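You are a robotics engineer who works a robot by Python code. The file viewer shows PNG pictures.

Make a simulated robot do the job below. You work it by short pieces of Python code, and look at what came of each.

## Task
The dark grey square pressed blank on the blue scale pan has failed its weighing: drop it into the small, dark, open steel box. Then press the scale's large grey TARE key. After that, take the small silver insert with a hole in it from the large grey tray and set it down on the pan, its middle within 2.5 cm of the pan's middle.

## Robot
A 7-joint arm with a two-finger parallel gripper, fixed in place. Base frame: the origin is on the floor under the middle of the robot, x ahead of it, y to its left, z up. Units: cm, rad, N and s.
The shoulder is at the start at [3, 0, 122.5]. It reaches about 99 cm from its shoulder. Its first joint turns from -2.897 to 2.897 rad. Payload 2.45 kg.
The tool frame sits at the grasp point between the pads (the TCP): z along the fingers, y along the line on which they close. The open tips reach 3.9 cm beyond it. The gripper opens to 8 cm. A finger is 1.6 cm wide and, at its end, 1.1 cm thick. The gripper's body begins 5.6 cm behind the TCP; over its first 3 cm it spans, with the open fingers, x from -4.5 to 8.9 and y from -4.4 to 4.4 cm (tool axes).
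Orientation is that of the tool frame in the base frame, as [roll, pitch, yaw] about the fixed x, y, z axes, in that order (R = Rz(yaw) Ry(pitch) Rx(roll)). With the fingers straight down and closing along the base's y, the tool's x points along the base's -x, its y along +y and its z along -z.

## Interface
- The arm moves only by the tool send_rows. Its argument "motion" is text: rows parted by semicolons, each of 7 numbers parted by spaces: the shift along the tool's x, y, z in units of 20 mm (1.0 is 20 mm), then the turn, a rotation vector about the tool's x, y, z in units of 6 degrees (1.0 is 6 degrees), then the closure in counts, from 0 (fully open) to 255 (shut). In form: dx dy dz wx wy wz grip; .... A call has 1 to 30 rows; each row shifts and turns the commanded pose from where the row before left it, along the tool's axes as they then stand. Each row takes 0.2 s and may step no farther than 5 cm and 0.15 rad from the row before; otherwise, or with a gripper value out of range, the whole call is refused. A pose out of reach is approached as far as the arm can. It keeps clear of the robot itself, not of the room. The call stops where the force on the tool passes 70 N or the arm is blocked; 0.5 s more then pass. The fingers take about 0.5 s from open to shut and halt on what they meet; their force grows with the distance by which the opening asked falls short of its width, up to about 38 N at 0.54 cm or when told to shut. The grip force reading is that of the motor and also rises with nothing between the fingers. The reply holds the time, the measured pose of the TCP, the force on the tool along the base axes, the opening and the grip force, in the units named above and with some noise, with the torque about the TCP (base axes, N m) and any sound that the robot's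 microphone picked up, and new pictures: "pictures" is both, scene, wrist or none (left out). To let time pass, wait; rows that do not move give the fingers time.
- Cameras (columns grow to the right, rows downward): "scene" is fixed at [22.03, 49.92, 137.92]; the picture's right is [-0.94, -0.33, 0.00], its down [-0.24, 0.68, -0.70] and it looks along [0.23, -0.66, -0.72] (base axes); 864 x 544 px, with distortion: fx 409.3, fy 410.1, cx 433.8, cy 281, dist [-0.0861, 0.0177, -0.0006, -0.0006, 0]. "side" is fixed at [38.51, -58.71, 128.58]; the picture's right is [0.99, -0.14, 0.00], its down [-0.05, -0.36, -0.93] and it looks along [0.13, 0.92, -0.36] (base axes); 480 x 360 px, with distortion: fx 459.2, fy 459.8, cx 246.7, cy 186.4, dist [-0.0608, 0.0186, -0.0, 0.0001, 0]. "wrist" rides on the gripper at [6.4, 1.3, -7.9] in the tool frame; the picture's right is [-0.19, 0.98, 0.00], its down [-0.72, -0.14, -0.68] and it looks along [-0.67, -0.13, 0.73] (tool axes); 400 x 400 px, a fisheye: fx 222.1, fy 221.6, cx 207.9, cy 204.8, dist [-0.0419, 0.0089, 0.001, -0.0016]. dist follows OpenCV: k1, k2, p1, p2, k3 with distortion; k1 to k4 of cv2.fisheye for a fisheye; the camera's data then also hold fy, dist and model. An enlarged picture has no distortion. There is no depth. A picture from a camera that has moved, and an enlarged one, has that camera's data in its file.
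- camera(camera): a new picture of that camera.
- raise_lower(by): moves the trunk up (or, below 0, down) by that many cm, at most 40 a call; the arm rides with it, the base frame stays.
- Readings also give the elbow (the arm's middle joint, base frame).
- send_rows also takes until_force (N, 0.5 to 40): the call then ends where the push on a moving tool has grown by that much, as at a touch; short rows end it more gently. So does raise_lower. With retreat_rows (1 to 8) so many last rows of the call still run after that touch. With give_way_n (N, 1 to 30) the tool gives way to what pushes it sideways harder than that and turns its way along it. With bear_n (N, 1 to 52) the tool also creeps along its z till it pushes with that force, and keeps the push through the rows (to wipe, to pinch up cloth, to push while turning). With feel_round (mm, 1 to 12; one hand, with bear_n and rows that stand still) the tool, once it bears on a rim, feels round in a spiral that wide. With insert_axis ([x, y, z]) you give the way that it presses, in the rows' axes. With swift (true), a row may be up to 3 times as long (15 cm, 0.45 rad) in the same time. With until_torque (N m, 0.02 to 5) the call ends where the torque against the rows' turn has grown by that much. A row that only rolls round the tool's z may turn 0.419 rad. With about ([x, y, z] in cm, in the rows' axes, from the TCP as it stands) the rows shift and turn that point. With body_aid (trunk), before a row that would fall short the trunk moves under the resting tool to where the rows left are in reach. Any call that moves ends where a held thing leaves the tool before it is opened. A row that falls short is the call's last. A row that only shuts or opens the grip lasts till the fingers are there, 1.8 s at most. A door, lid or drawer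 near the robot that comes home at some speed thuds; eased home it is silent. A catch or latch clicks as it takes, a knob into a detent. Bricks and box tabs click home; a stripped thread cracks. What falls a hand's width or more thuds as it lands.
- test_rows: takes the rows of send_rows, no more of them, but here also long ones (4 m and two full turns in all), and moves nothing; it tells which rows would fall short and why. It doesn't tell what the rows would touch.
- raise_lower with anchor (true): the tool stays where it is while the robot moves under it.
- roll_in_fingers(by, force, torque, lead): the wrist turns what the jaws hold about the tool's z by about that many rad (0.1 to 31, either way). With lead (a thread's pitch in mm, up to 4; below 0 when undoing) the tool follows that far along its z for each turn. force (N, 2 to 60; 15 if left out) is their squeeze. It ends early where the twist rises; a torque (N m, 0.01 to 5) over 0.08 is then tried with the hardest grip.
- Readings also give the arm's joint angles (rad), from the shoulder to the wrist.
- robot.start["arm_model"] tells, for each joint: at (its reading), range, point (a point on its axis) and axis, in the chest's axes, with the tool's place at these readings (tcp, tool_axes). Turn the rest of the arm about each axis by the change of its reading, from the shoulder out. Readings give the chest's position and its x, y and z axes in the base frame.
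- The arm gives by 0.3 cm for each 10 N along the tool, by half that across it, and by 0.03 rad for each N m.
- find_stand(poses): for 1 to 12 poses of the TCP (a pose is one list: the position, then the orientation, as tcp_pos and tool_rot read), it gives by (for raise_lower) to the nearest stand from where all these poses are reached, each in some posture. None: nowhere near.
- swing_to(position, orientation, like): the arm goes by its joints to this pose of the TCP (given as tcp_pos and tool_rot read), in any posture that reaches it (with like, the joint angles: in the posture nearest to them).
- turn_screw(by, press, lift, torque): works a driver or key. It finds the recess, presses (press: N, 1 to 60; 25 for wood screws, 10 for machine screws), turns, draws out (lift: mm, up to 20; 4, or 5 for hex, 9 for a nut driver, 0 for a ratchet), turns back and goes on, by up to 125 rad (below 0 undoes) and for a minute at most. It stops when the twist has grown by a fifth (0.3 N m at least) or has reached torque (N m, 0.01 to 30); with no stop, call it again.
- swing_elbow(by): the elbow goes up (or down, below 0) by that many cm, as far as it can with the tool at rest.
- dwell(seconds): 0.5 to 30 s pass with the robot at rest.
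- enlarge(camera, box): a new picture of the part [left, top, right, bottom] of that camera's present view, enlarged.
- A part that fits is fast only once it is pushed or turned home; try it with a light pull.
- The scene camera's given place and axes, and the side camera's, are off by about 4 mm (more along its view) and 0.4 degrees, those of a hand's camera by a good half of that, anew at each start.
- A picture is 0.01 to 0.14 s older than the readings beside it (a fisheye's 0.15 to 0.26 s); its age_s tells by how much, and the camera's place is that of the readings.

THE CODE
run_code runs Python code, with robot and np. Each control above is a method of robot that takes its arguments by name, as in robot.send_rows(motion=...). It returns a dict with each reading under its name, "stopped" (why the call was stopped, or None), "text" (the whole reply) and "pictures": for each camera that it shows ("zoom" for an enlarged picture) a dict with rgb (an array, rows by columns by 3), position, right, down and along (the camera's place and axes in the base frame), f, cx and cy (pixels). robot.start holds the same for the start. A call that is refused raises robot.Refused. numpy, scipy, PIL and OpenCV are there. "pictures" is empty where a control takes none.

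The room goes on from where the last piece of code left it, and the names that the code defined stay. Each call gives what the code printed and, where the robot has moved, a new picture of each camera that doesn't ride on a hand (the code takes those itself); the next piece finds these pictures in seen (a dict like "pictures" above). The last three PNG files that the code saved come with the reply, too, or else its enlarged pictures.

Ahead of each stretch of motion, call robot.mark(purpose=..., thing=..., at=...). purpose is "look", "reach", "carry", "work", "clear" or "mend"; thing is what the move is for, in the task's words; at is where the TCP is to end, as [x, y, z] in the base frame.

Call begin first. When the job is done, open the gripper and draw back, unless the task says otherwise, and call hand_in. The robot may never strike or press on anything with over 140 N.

Request:
begin()

```text
The code runs in /workdir/runs/start0.
time_s: 0.0
tcp_pos: [56.36, 9.17, 109.81]
tool_rot: [-3.141, -0.001, 3.141]
ft_force: [0.1, 0.5, 1.0]
moment: [-0.02, -0.02, 0.02]
width: 8.01
gripper_force: 0.1
joint angles: [-0.192, 0.572, -0.028, 1.803, 0.021, 0.768, 0.154]
elbow: [27.95, 4.66, 154.4]
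trunk travel left (down, up): [-25.3, 28.7]
chest position: [0.04, -0.03, 122.44]
chest axes: [[1.0, -0.0001, -0.0003], [0.0001, 1.0, -0.0001], [0.0003, 0.0001, 1.0]]
at 0 s; pictures: scene, side
```

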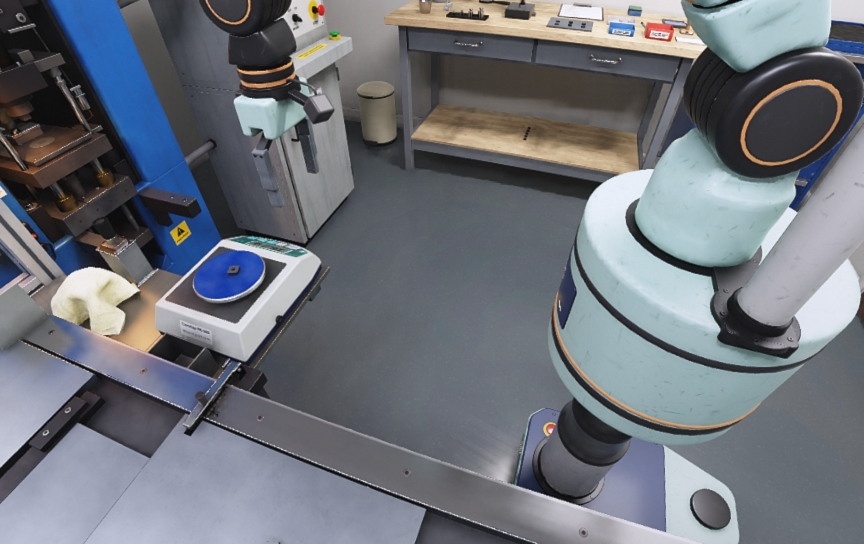

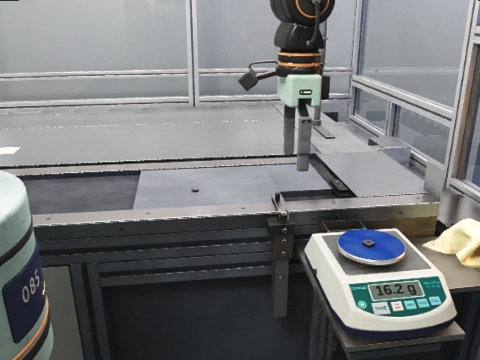

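```python
from PIL import Image
import cv2
print(robot.start.keys())
print(robot.start['arm_model'])
def save(p,name,scale=1):
    im=Image.fromarray(np.asarray(p['rgb']).astype(np.uint8))
    if scale!=1: im=im.resize((int(im.width*scale),int(im.height*scale)),Image.LANCZOS)
    im.save(name)
def info(p): print({k:v for k,v in p.items() if k!='rgb'}, p['rgb'].shape)
z1=robot.enlarge(camera='scene',box=[130,215,340,405])['pictures']['zoom']; info(z1); save(z1,'z1.png')
z2=robot.enlarge(camera='side',box=[290,200,470,350])['pictures']['zoom']; info(z2); save(z2,'z2.png')
w=robot.camera(camera='wrist')['pictures']['wrist']; info(w); save(w,'w.png',2)
```

```text
dict_keys(['stopped', 'text', 'time_s', 'tcp_pos', 'tool_rot', 'ft_force', 'moment', 'width', 'gripper_force', 'joint angles', 'elbow', 'trunk travel left (down, up)', 'chest position', 'chest axes', 'pictures', 'arm_model'])
{'at': [-0.19268, 0.57247, -0.02793, 1.80223, 0.02147, 0.76725, 0.15394], 'range': [[-2.86234, 2.86234], [-1.46608, 2.05949], [-2.56563, 2.56563], [0.03491, 2.56563], [-2.86234, 2.86234], [-2.00713, 2.00713], [-3.00197, 3.00197]], 'point': [[2.97, -0.01, -17.28], [2.96, -0.01, 0.03], [9.43, 1.25, 10.26], [27.8, 4.72, 31.99], [38.82, 6.52, 26.11], [56.29, 9.22, 7.79], [56.29, 9.22, 0.79]], 'axis': [[0.0003, 0.0001, -1.0], [-0.1914, 0.9815, 0.0], [0.5315, 0.1036, 0.8407], [-0.1683, 0.9856, -0.0151], [0.6862, 0.1062, -0.7196], [-0.1531, 0.9882, -0.0002], [0.0003, -0.0002, -1.0]], 'slides': [False, False, False, False, False, False, False], 'tcp': [56.29, 9.22, -12.58], 'tool_axes': [[-1.0, 0.0003, -0.0003], [0.0003, 1.0, -0.0002], [0.0003, -0.0002, -1.0]]}
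{'position': array([ 22.03,  49.92, 137.92]), 'right': array([-0.9443, -0.329 ,  0.    ]), 'down': array([-0.2356,  0.6763, -0.698 ]), 'along': array([ 0.2296, -0.6591, -0.7161]), 'f': 1115.5, 'cx': 996.7, 'cy': 187.7, 'age_s': 0.074} (544, 864, 3)
{'position': array([ 38.51, -58.71, 128.58]), 'right': array([ 0.99  , -0.1412,  0.    ]), 'down': array([-0.0512, -0.3592, -0.9319]), 'along': array([ 0.1316,  0.9225, -0.3628]), 'f': 1074.3, 'cx': -77.3, 'cy': -31.9, 'age_s': 0.065} (358, 480, 3)
{'position': array([ 50.01,  10.48, 117.74]), 'right': array([1.937e-01, 9.811e-01, 2.000e-04]), 'down': array([ 0.7176, -0.1418,  0.6819]), 'along': array([ 0.669 , -0.132 , -0.7314]), 'f': 222.1, 'cx': 207.9, 'cy': 204.8, 'fy': 221.6, 'dist': array([-0.0419,  0.0089,  0.001 , -0.0016]), 'model': 'fisheye', 'age_s': 0.215} (400, 400, 3)
at 0 s; pictures: z1.png, z2.png, w.png
```

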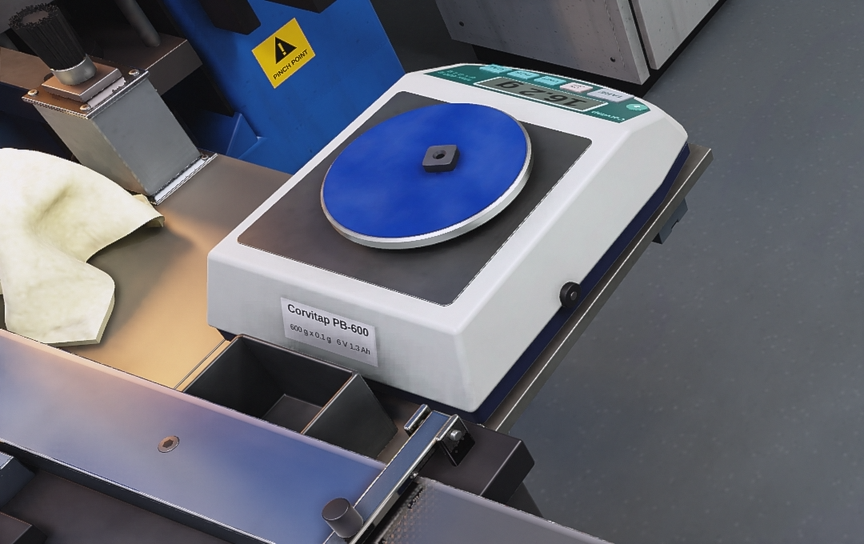

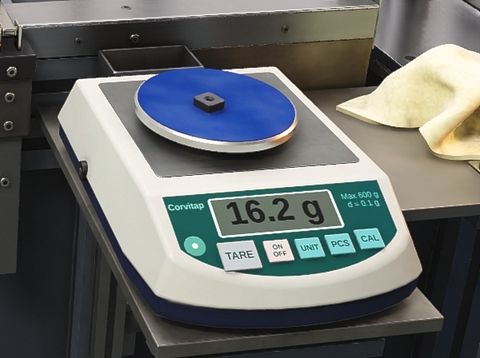

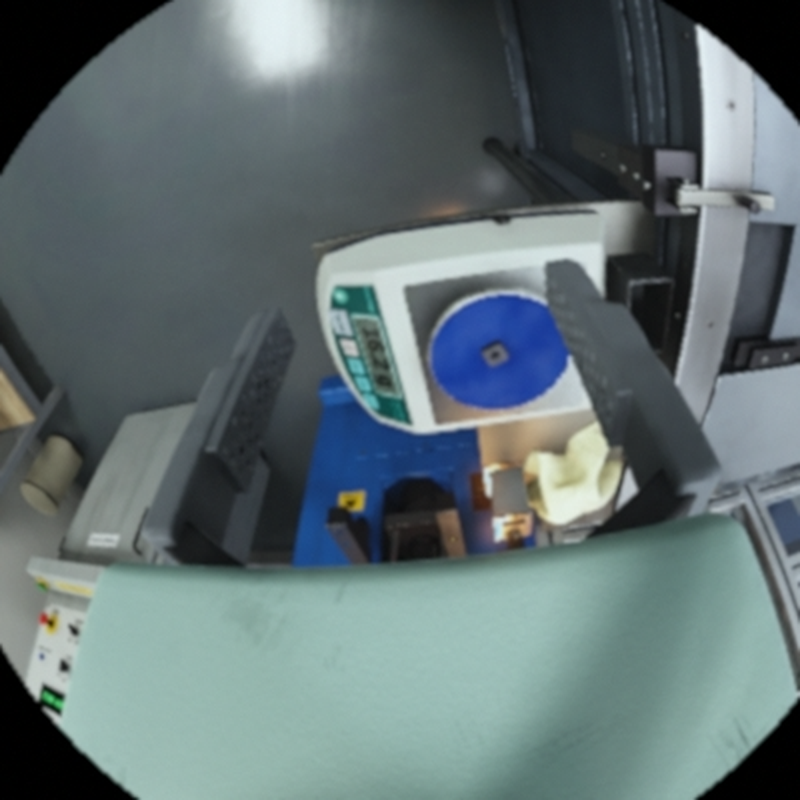

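```python
def ray(p,u,v):
    x=(u-p['cx'])/p['f']; y=(v-p['cy'])/p.get('fy',p['f'])
    if 'dist' in p and p['dist'] is not None:
        K=np.array([[p['f'],0,p['cx']],[0,p.get('fy',p['f']),p['cy']],[0,0,1.]])
        pt=np.array([[[u,v]]],float)
        if p.get('model')=='fisheye':
            x,y=cv2.fisheye.undistortPoints(pt,K,np.array(p['dist'],float)[:4])[0,0]
        else:
            x,y=cv2.undistortPoints(pt,K,np.array(p['dist'],float))[0,0]
    d=x*np.array(p['right'])+y*np.array(p['down'])+np.array(p['along'])
    return np.array(p['position'],float), d/np.linalg.norm(d)
def tri(*rs):
    A=np.zeros((3,3));b=np.zeros(3)
    for o,d in rs:
        M=np.eye(3)-np.outer(d,d);A+=M;b+=M@o
    X=np.linalg.solve(A,b)
    return X.round(2),[round(float(np.linalg.norm(np.cross(X-o,d))),2) for o,d in rs]
def onz(r,z):
    o,d=r; return (o+d*(z-o[2])/d[2]).round(2)
def proj(p,X):
    q=np.array(X,float)-np.array(p['position'])
    c=np.array([q@p['right'],q@p['down'],q@p['along']])
    K=np.array([[p['f'],0,p['cx']],[0,p.get('fy',p['f']),p['cy']],[0,0,1.]])
    if p.get('model')=='fisheye':
        return cv2.fisheye.projectPoints(c.reshape(1,1,3),np.zeros(3),np.zeros(3),K,np.array(p['dist'],float)[:4])[0].ravel()
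    return cv2.projectPoints(c.reshape(1,1,3),np.zeros(3),np.zeros(3),K,np.array(p.get('dist',np.zeros(5)),float))[0].ravel()
def zoom(cam,box,name=None,scale=1):
    z=robot.enlarge(camera=cam,box=box)['pictures']['zoom']
    if name: save(z,name,scale)
    return z
a=zoom('scene',[180,240,285,306],'a.png')
b=zoom('side',[330,215,410,275],'b.png',2)
c=zoom('wrist',[205,135,295,225],'c.png',2)
info(a);info(b);info(c)
```

```text
{'position': array([ 22.03,  49.92, 137.92]), 'right': array([-0.9443, -0.329 ,  0.    ]), 'down': array([-0.2356,  0.6763, -0.698 ]), 'along': array([ 0.2296, -0.6591, -0.7161]), 'f': 3165.2, 'cx': 2027.0, 'cy': 334.9, 'age_s': 0.074} (544, 864, 3)
{'position': array([ 38.51, -58.71, 128.58]), 'right': array([ 0.99  , -0.1412,  0.    ]), 'down': array([-0.0512, -0.3592, -0.9319]), 'along': array([ 0.1316,  0.9225, -0.3628]), 'f': 2710.6, 'cx': -493.1, 'cy': -169.1, 'age_s': 0.065} (358, 480, 3)
{'position': array([ 50.01,  10.48, 117.74]), 'right': array([1.937e-01, 9.811e-01, 2.000e-04]), 'down': array([ 0.7176, -0.1418,  0.6819]), 'along': array([ 0.669 , -0.132 , -0.7314]), 'f': 892.5, 'cx': 12.1, 'cy': 312.1, 'age_s': 0.215} (400, 400, 3)
at 0 s; pictures: a.png, b.png, c.png
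```

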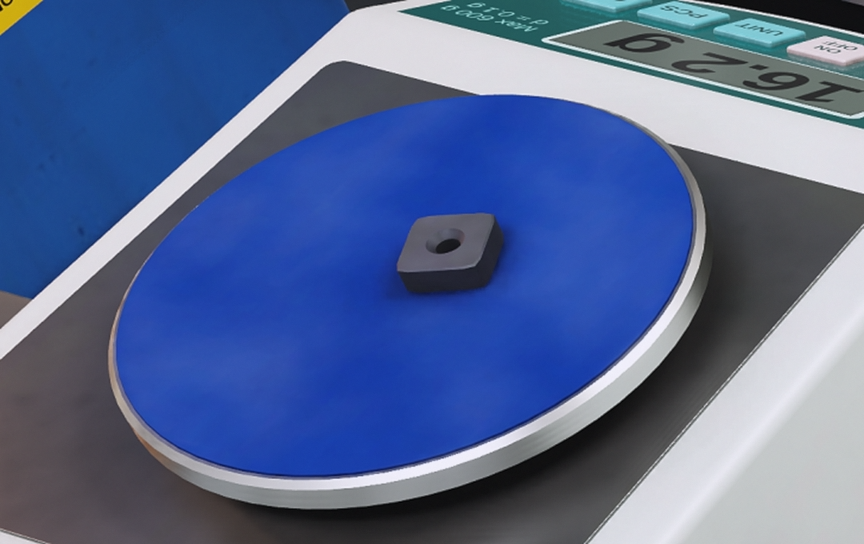

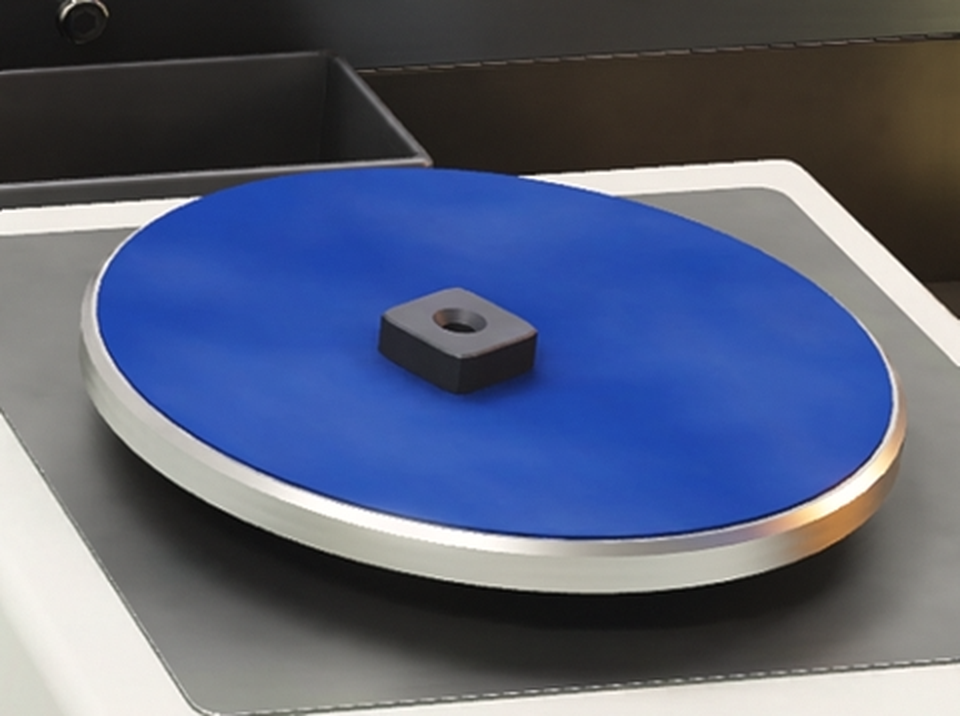

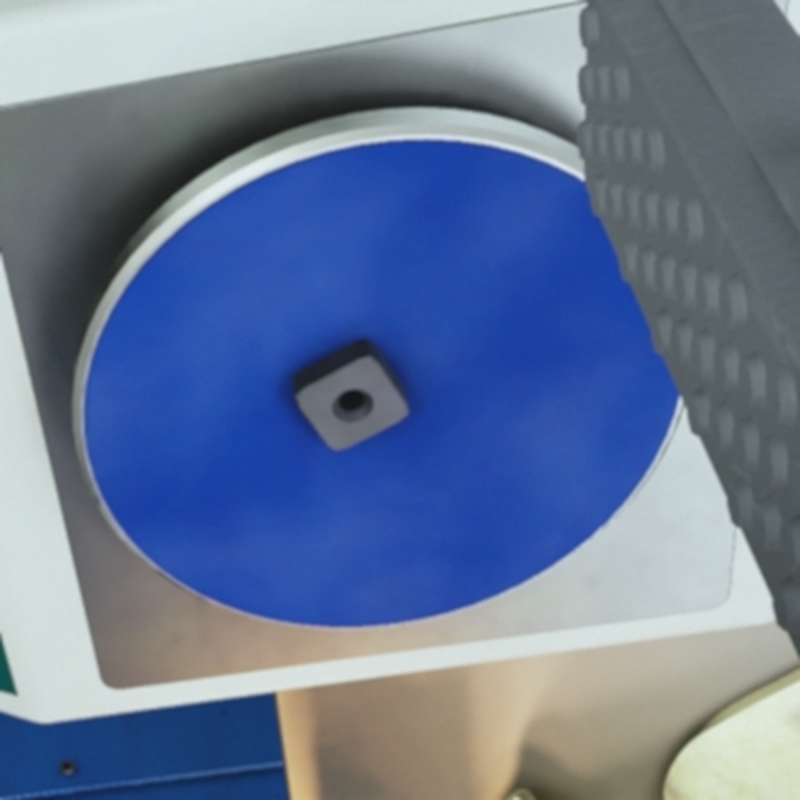

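```python
def r2(p,u,v,s=2): return ray(p,(u+.5)/s-.5,(v+.5)/s-.5)
ra=ray(a,446,240); rb=r2(b,460,320); rc=r2(c,353,405)
print(tri(ra,rb),tri(ra,rc),tri(rb,rc),tri(ra,rb,rc))
X,_=tri(ra,rb,rc); zt=X[2]
print('a',[onz(ray(a,*q),zt) for q in [(416,215),(497,212),(479,266),(394,271)]])
print('b',[onz(r2(b,*q),zt) for q in [(458,286),(542,329),(460,360),(377,315)]])
print('c',[onz(r2(c,*q),zt) for q in [(292,395),(371,352),(412,413),(336,453)]])
d=zoom('side',[170,170,222,209],'d.png',2)
e=zoom('side',[345,270,445,345],'e.png',2)
f=zoom('scene',[0,300,440,544],'f.png')
```

```text
(array([72.11, 13.26, 88.18]), [0.42, 0.42]) (array([72.72, 12.93, 87.96]), [0.16, 0.16]) (array([71.89, 12.86, 88.28]), [0.31, 0.31]) (array([72.17, 13.07, 88.21]), [0.4, 0.49, 0.25])
a [array([73.87, 12.64, 88.21]), array([72.19, 11.95, 88.21]), array([71.43, 13.54, 88.21]), array([73.12, 14.3 , 88.21])]
b [array([71.95, 13.75, 88.21]), array([72.7 , 12.2 , 88.21]), array([71.04, 11.42, 88.21]), array([70.32, 13.  , 88.21])]
c [array([71.84, 11.68, 88.21]), array([71.11, 13.31, 88.21]), array([72.77, 14.03, 88.21]), array([73.49, 12.43, 88.21])]
at 0 s; pictures: d.png, e.png, f.png
```

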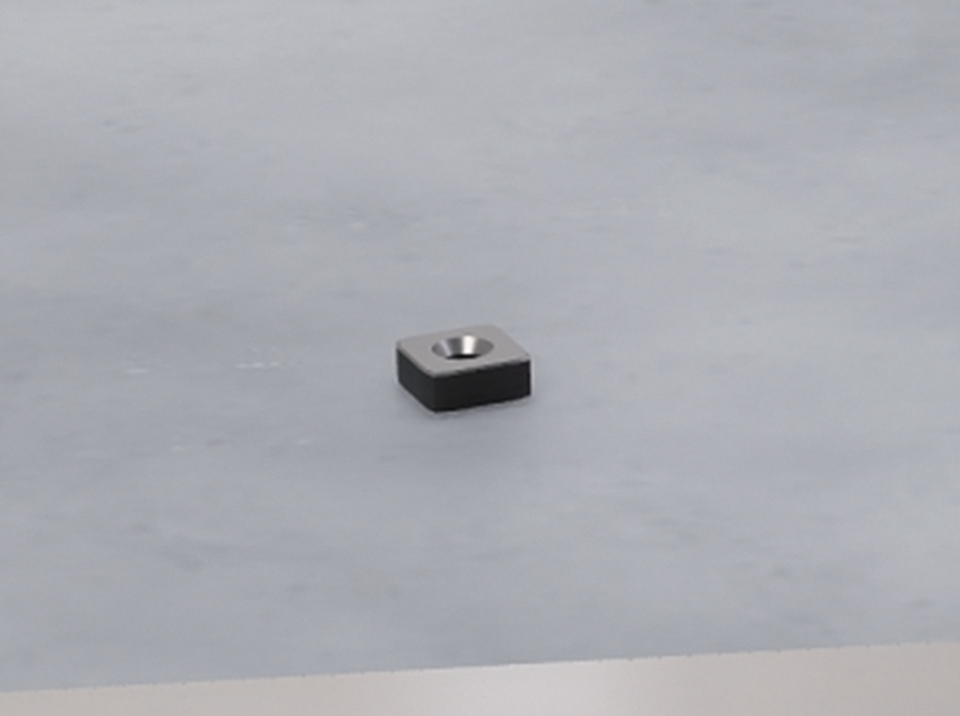

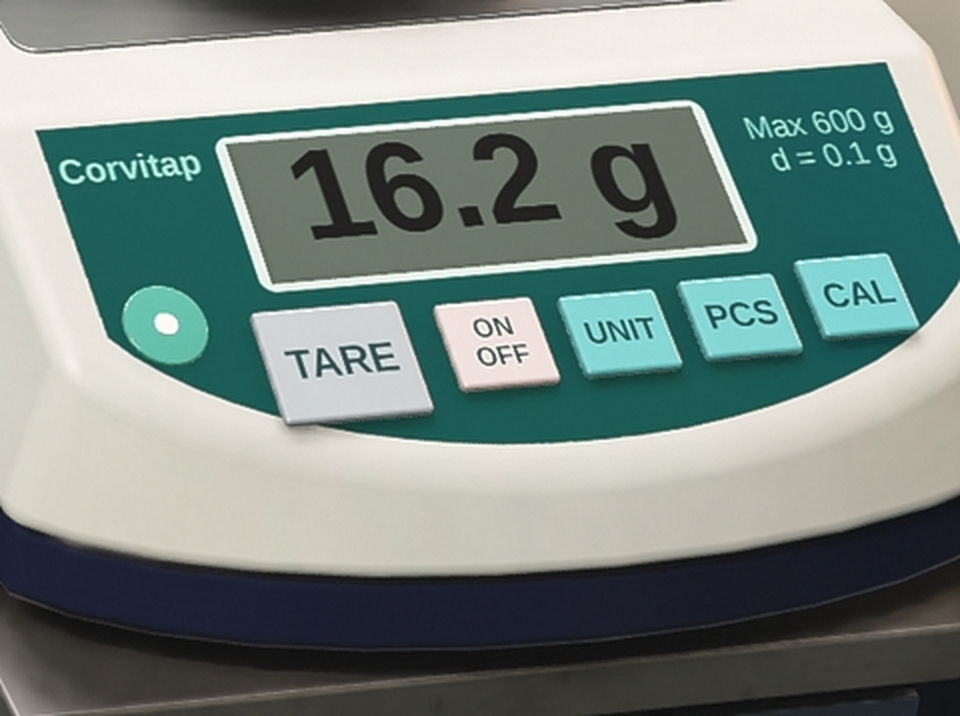

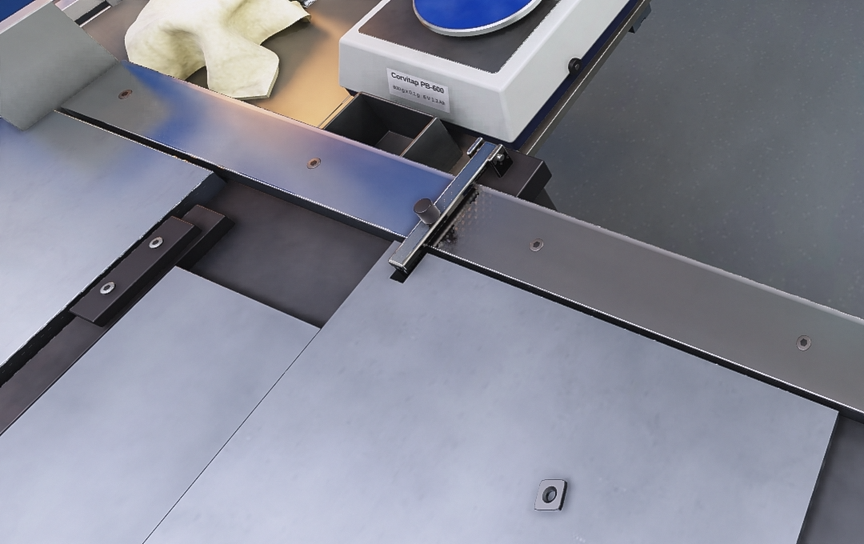

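```python
rd=r2(d,462,347); rf=ray(f,549.5,494)
print(tri(rd,rf))
g=zoom('scene',[255,225,325,269],'g.png')
h=zoom('wrist',[150,135,215,200],'h.png',2)
i_=zoom('scene',[135,315,255,390],'i.png')
```

```text
(array([41.19, 47.41, 87.09]), [0.47, 0.47])
at 0 s; pictures: g.png, h.png, i.png
```

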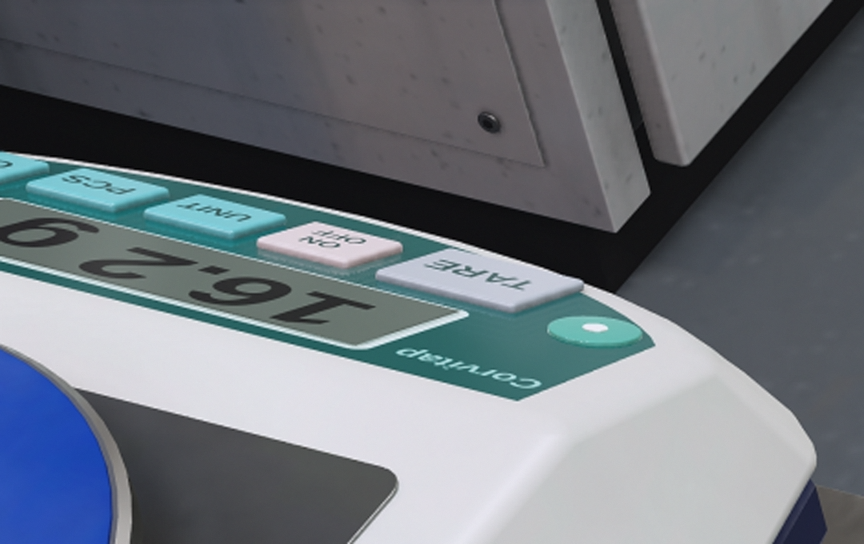

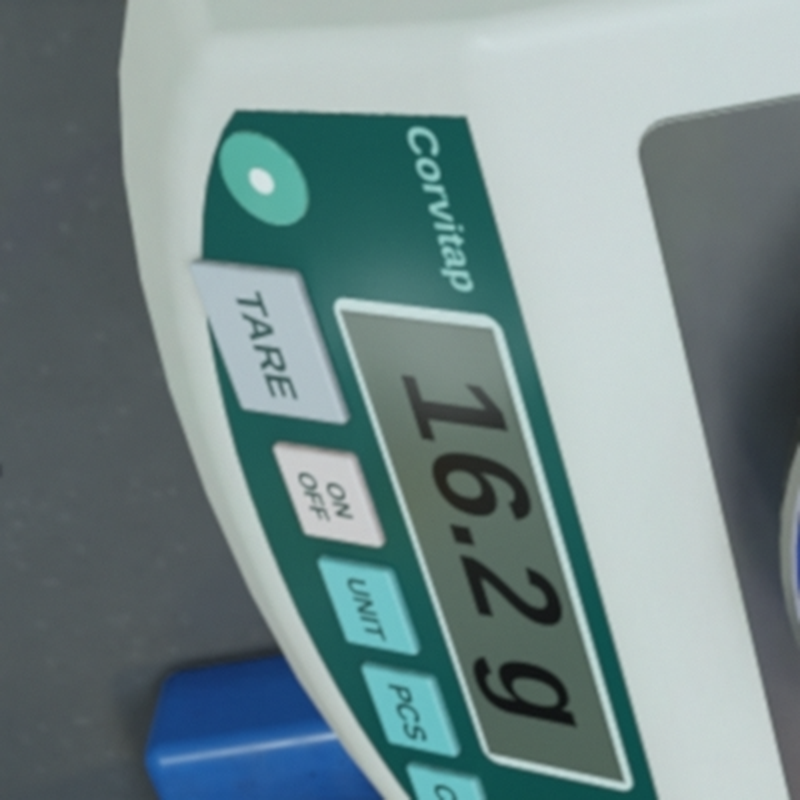

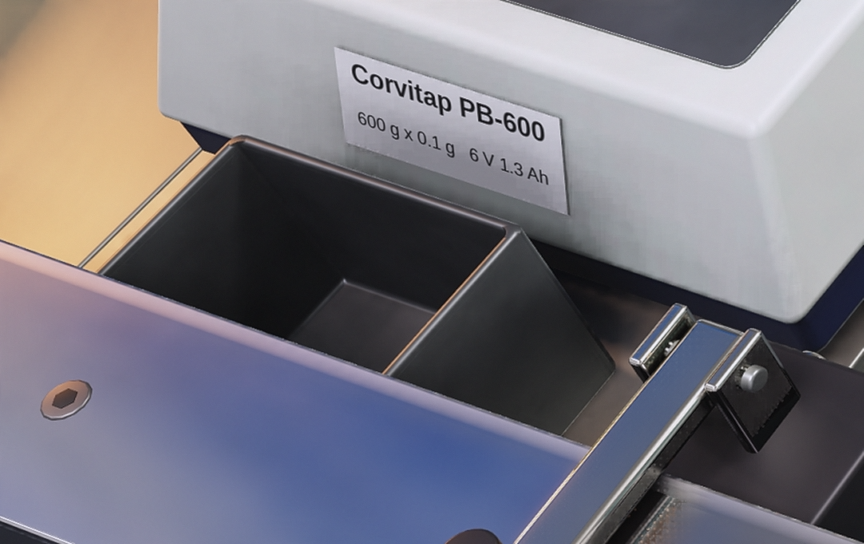

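```python
# TARE corners: TL,TR,BR,BL as read
E=[(251,313),(398,301),(433,409),(285,424)]
G=[(519,305),(376,271),(447,248),(584,283)]
H=[(298,268),(349,423),(243,409),(192,262)]
for q,r_,s in zip(E,G,H):
    print(tri(r2(e,*q),ray(g,*r_),r2(h,*s)), tri(r2(e,*q),r2(h,*s)))
print('bubble',tri(r2(e,166,323),ray(g,595,327),r2(h,261,181)))
j=zoom('side',[315,208,387,262],'j.png',2)
k=zoom('wrist',[285,105,365,185],'k.png',2)
l=zoom('scene',[230,490,316,544],'l.png')
```

```text
(array([68.06,  0.72, 83.65]), [0.4, 0.38, 0.16]) (array([67.85,  0.59, 83.64]), [0.23, 0.23])
(array([70.83,  0.72, 83.63]), [0.44, 0.4, 0.21]) (array([70.59,  0.57, 83.67]), [0.26, 0.26])
(array([70.81, -1.1 , 82.7 ]), [0.48, 0.46, 0.26]) (array([70.53, -1.29, 82.77]), [0.29, 0.29])
(array([68.12, -1.08, 82.66]), [0.48, 0.44, 0.23]) (array([67.87, -1.24, 82.69]), [0.29, 0.29])
bubble (array([66.55,  0.68, 83.62]), [0.46, 0.43, 0.24])
at 0 s; pictures: j.png, k.png, l.png
```

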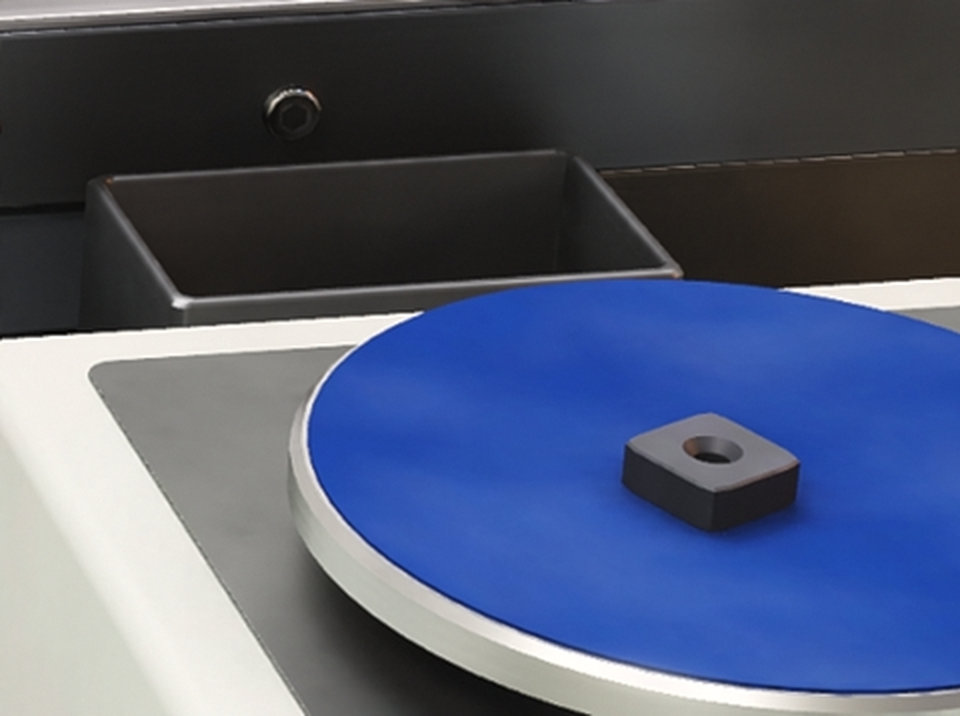

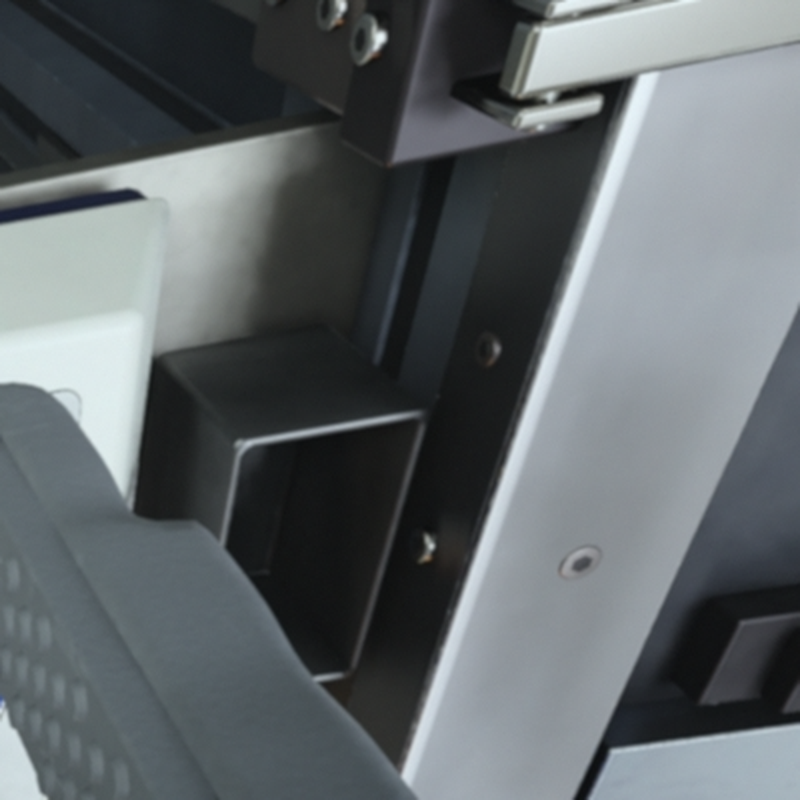

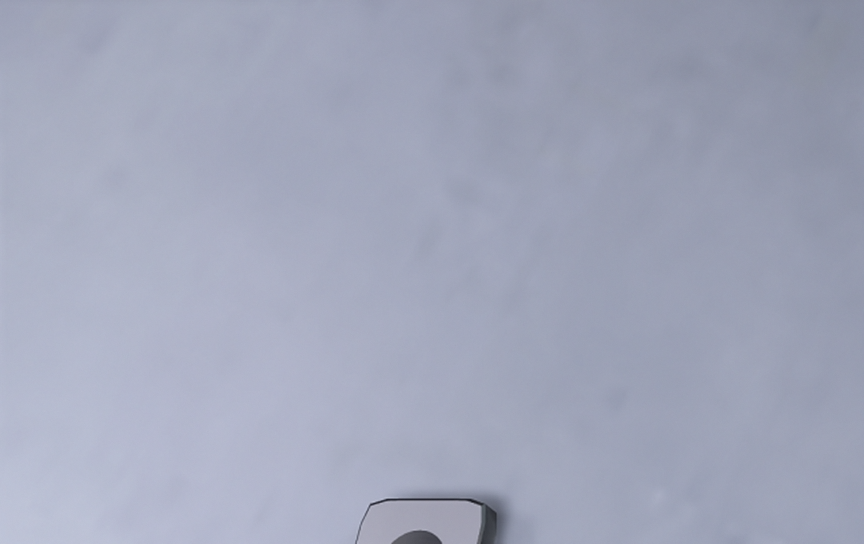

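```python
print('box near-left (-x,-y)',tri(r2(j,178,302),r2(k,239,444),ray(i_,514,229)))
print('box (+x,-y)',tri(r2(j,677,271),ray(i_,238,139)))
print('box (-x,+y)',tri(r2(j,97,181),r2(k,423,414)))
print('box (+x,+y)',tri(r2(j,568,151),r2(k,352,673)))
print('rail screw',tri(r2(k,580,562),ray(i_,66,399)))
print('box foot',tri(r2(k,158,355),ray(i_,614,368)))
l=zoom('scene',[200,430,381,544],'l.png')
# pan outline
def blue_outline(p):
    im=p['rgb'].astype(int)
    m=((im[...,2]-im[...,0]>60)&(im[...,2]-im[...,1]>40)).astype(np.uint8)
    cs,_=cv2.findContours(m,cv2.RETR_EXTERNAL,cv2.CHAIN_APPROX_NONE)
    return max(cs,key=cv2.contourArea)[:,0,:]
from scipy.optimize import least_squares
for nm,p in (('a',a),('b',b),('c',c)):
    pts=blue_outline(p)[::5]
    P=np.array([onz(ray(p,*q),87.5) for q in pts])[:,:2]
    s=least_squares(lambda x:np.linalg.norm(P-x[:2],axis=1)-x[2],[72,14,6],loss='cauchy',f_scale=.05)
    print(nm,s.x.round(2),np.median(abs(s.fun)).round(3))
print('insert d',[onz(r2(d,*q),87.09) for q in [(393,340),(495,322),(534,357),(433,377)]])
print('insert f',[onz(ray(f,*q),87.09) for q in [(540,479),(566,479),(560,510),(533,510)]])
```

```text
box near-left (-x,-y) (array([69.04, 26.7 , 83.95]), [0.56, 0.23, 0.44])
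box (+x,-y) (array([77.46, 26.88, 83.89]), [0.43, 0.43])
box (-x,+y) (array([68.85, 31.17, 83.94]), [0.38, 0.38])
box (+x,+y) (array([77.18, 31.09, 84.07]), [0.41, 0.41])
rail screw (array([72.98, 34.79, 86.81]), [0.12, 0.12])
box foot (array([69.43, 26.66, 77.65]), [0.16, 0.16])
a [73.46 13.75  6.14] 0.008
b [72.29 13.21  6.05] 0.016
c [73.11 13.46  6.14] 0.017
insert d [array([39.84, 47.32, 87.09]), array([41.22, 47.79, 87.09]), array([41.68, 46.43, 87.09]), array([40.32, 45.9 , 87.09])]
insert f [array([42.68, 47.01, 87.09]), array([41.22, 46.5 , 87.09]), array([40.65, 47.91, 87.09]), array([42.13, 48.43, 87.09])]
at 0 s; pictures: l.png
```

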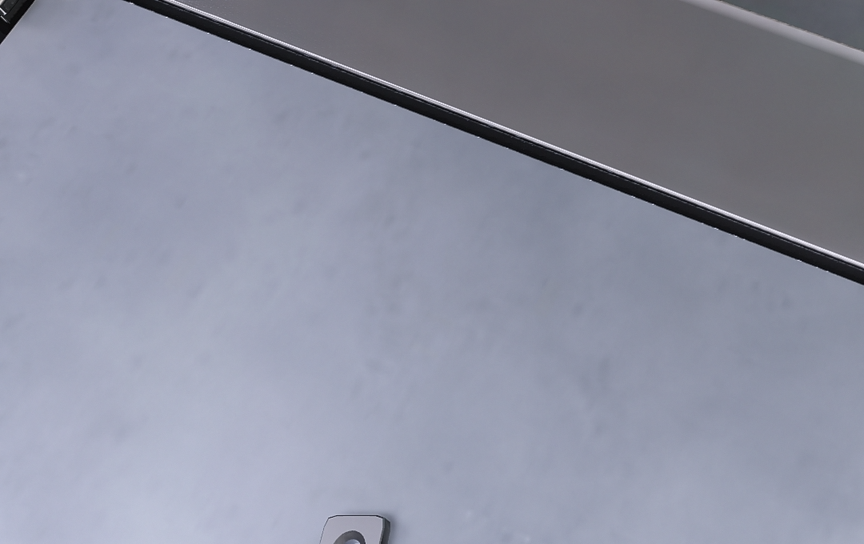

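```python
from scipy.spatial.transform import Rotation as Rot, Slerp
from scipy.interpolate import PchipInterpolator
st=robot.start
def pose(s=None):
    s=s or st
    return np.array(s['tcp_pos'],float), Rot.from_euler('xyz',s['tool_rot'])
def Rdown(close_deg,lean=0):
    t=np.radians(close_deg); y=np.array([np.cos(t),np.sin(t),0]); z=np.array([0,0,-1.]); x=np.cross(y,z)
    return Rot.from_euler('x',lean,degrees=True)*Rot.from_matrix(np.c_[x,y,z])
def gc(w): return float(np.clip(round(255*(1-w/8)),0,255))
def torows(Ps,Rs,Gs,p0,R0):
    out=[]
    for p,R,g_ in zip(Ps,Rs,Gs):
        dd=R0.inv().apply(p-p0)/2; ww=np.degrees((R0.inv()*R).as_rotvec())/6
        assert np.linalg.norm(dd)<=2.5 and np.linalg.norm(ww)<=1.43,(dd,ww)
        out.append(' '.join(f'{v:.4f}' for v in [*dd,*ww])+f' {int(round(g_))}')
        p0,R0=p,R
    return out
def bez(ctrl,t):
    c_=[np.array(x,float) for x in ctrl]
    while len(c_)>1: c_=[(1-t)*u+t*v for u,v in zip(c_[:-1],c_[1:])]
    return c_[0]
def path(ctrl,R1,g0,g1,n,start=None,rs=(0,1),gs=(0,1),show=False):
    p0,R0=start or pose()
    D=np.array([bez([p0]+list(ctrl),t) for t in np.linspace(0,1,300)])
    L=np.r_[0,np.cumsum(np.linalg.norm(np.diff(D,axis=0),axis=1))]
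    T=np.arange(1,n+1)/n; sm=lambda t:(lambda u:u*u*(3-2*u))(np.clip(t,0,1))
    Ps=np.array([[np.interp(s*L[-1],L,D[:,k_]) for k_ in range(3)] for s in sm(T)])
    sl=Slerp([0,1],Rot.concatenate([R0,R1]))
    Rs=[sl(float(sm((t-rs[0])/(rs[1]-rs[0])))) for t in T]
    Gs=g0+(g1-g0)*np.clip((T-gs[0])/(gs[1]-gs[0]),0,1)
    if show:
        for p,R,g_ in zip(Ps,Rs,Gs): print((p+R.apply([0,0,3.9])).round(1),round(g_))
    return torows(Ps,Rs,Gs,p0,R0)
def go(rows,**kw):
    global st
    st=robot.send_rows(motion='; '.join(rows),**kw); print(st['text']); return st
def P6(p,R): return [float(v) for v in [*p,*R.as_euler('xyz')]]
Rk=Rdown(0,28)
print(robot.find_stand(poses=[P6([72.3,12.9,91.5],Rdown(23)),P6([73.2,28.9,86],Rdown(0)),P6(np.array([69.4,-.2,83.1])-Rk.apply([0,0,3.9]),Rk),P6([41.2,47.4,90.5],Rdown(20))])['text'])
rows=path([[68,12,106],[72.3,12.9,101],[72.3,12.9,94.6]],Rdown(23),0,gc(3.8),14,show=True)
print(robot.test_rows(motion='; '.join(rows))['text'])
def longrows(lst):
    p0,R0=pose();o=[]
    for p,R in lst:
        p=np.array(p,float);dd=R0.inv().apply(p-p0)/2; ww=np.degrees((R0.inv()*R).as_rotvec())/6
        o.append(' '.join(f'{v:.4f}' for v in [*dd,*ww])+' 100');p0,R0=p,R
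    return '; '.join(o)
print(robot.test_rows(motion=longrows([([72.3,12.9,91.5],Rdown(23)),([72.3,20,97],Rdown(10)),([73.2,28.9,86],Rdown(0)),([72.3,20,97],Rdown(0)),(np.array([69.4,-.2,83.1])-Rk.apply([0,0,3.9]),Rk),([60,10,98],Rdown(10)),([41.2,47.4,90.5],Rdown(20)),([72.9,13.5,91.5],Rdown(20))]))['text'])
```

```text
by: None
[ 56.7   9.2 105.8] 10
[ 57.6   9.5 105.5] 19
[ 59.    9.8 105. ] 29
[ 60.7  10.2 104.3] 38
[ 62.7  10.7 103.4] 48
[ 64.8  11.2 102.2] 57
[ 66.9  11.7 100.8] 67
[68.8 12.1 99.2] 77
[70.3 12.5 97.3] 86
[71.4 12.7 95.3] 96
[72.  12.8 93.5] 105
[72.2 12.9 92. ] 115
[72.3 12.9 91.1] 124
[72.3 12.9 90.7] 134
every row is in reach
every row is in reach
at 0 s; pictures: scene, side
```

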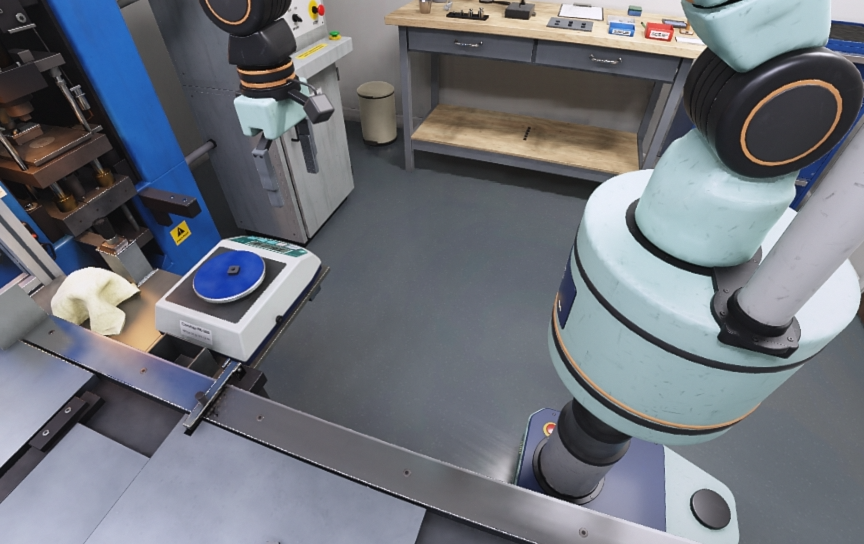

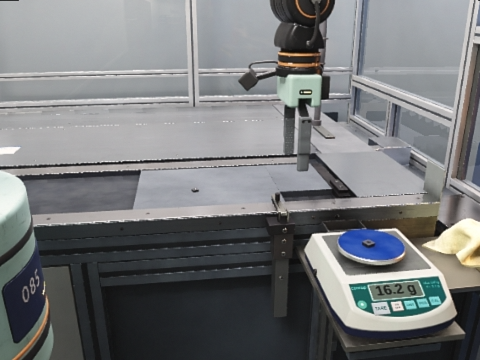

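```python
for P in [P6([72.3,12.9,91.5],Rdown(23)),P6([73.2,28.9,86],Rdown(0)),P6(np.array([69.4,-.2,83.1])-Rk.apply([0,0,3.9]),Rk),P6([41.2,47.4,90.5],Rdown(20))]:
    print(np.round(P,2),robot.find_stand(poses=[P])['text'])
m=zoom('side',[255,105,345,180],'m.png',2)
n=zoom('scene',[215,120,355,215],'n.png')
for p,s in((m,2),(n,1)):
    print([ (proj(p,[56.36+dx,9.17+dy,105.91])*s).round() for dy in(-4,4) for dx in(-.8,.8)])
```

```text
[72.3  12.9  91.5   3.14  0.    1.97] by: -10.0
[73.2  28.9  86.    3.14  0.    1.57] by: None
[69.4  -2.03 86.54  3.14 -0.49  1.57] by: -10.0
[41.2  47.4  90.5   3.14  0.    1.92] by: 0.0
[array([465., 608.]), array([563., 603.]), array([353., 460.]), array([442., 457.])]
[array([636., 319.]), array([585., 309.]), array([470., 482.]), array([414., 469.])]
at 0 s; pictures: scene, side, m.png, n.png
```

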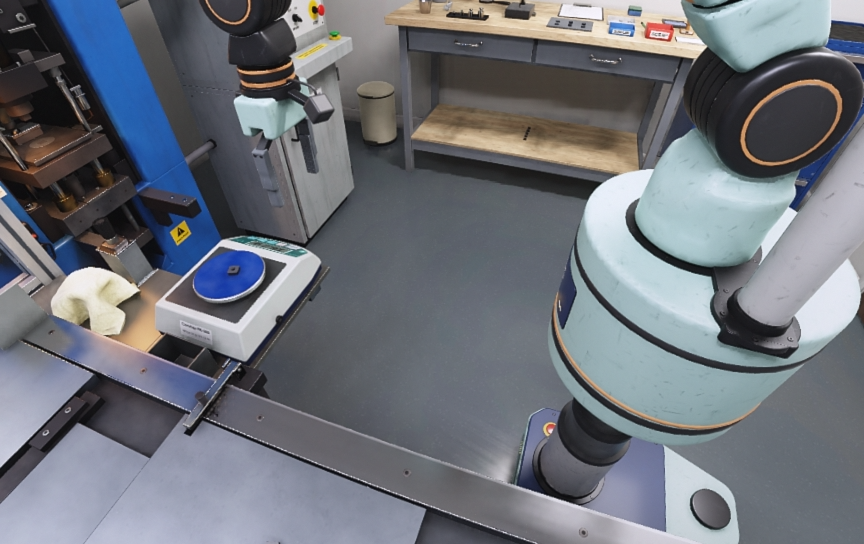

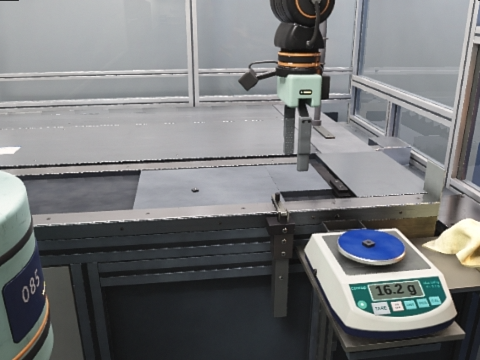

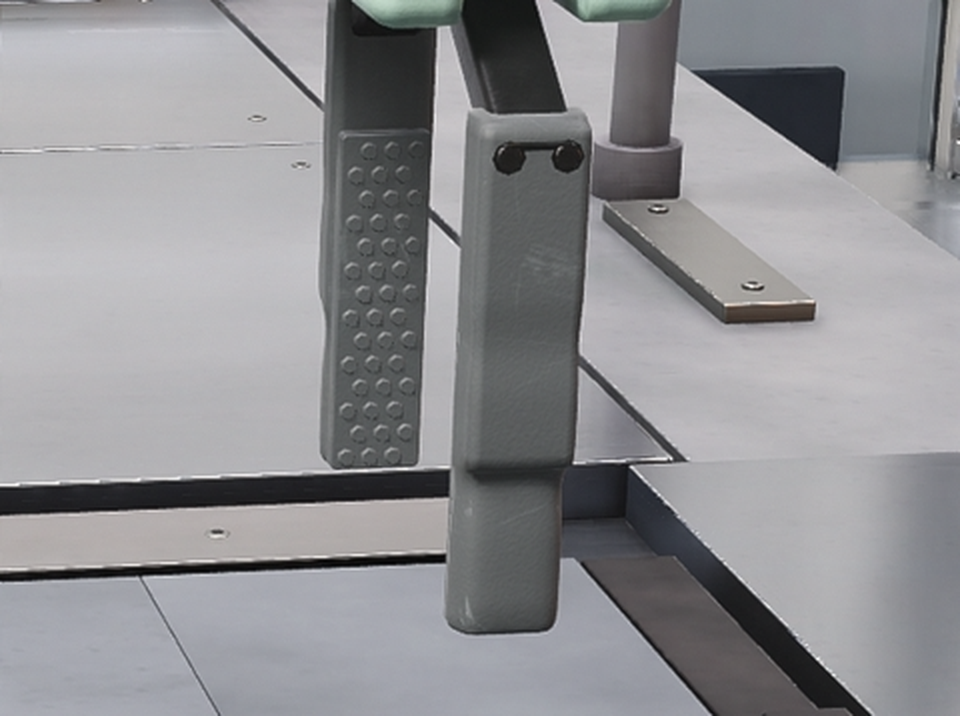

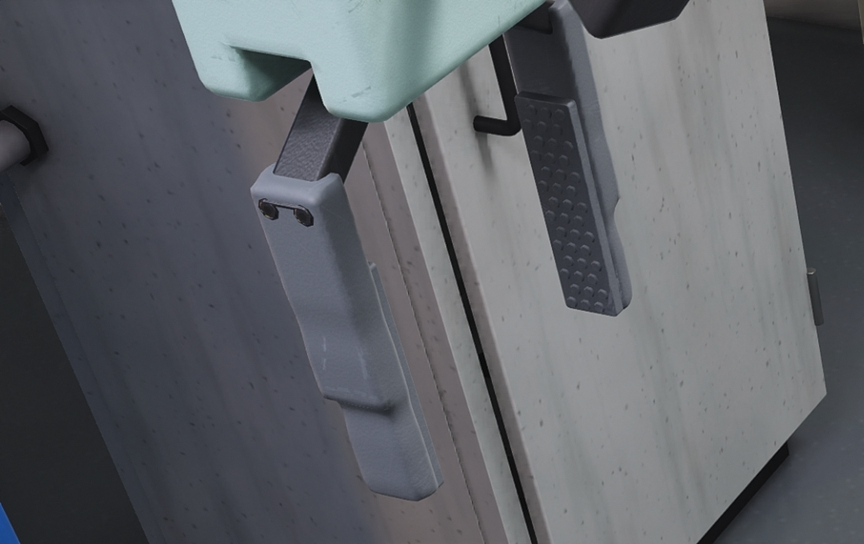

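```python
robot.mark(purpose='reach',thing='dark grey square pressed blank',at=[72.1,12.85,91.6])
rows=path([[68,12,106],[72.1,12.85,101],[72.1,12.85,94.8]],Rdown(23),0,gc(3.8),14,gs=(0,.8))
go(rows)
a2=zoom('scene',[165,215,305,305],'a.png')
b2=zoom('side',[325,195,425,270],'b.png',2)
w2=robot.camera(camera='wrist')['pictures']['wrist']
c2=zoom('wrist',[150,85,270,205],'c.png',2)
```

```text
time_s: 3.2
tcp_pos: [72.04, 12.93, 94.79]
tool_rot: [3.141, 0.0, 1.97]
ft_force: [0.3, 0.9, 0.1]
moment: [0.04, 0.0, -0.02]
width: 3.9
gripper_force: 0.0
joint angles: [-0.319, 1.161, -0.267, 1.105, 0.311, 0.913, 1.187]
elbow: [39.87, 11.0, 135.19]
joints allow a turn about the tool's z of: [2.094, -4.887]
trunk travel left (down, up): [-25.3, 28.7]
chest position: [0.06, -0.04, 122.44]
chest axes: [[1.0, -0.0001, -0.0005], [0.0001, 1.0, 0.0], [0.0005, 0.0, 1.0]]
at 3 s; pictures: scene, side, a.png, b.png, c.png
```

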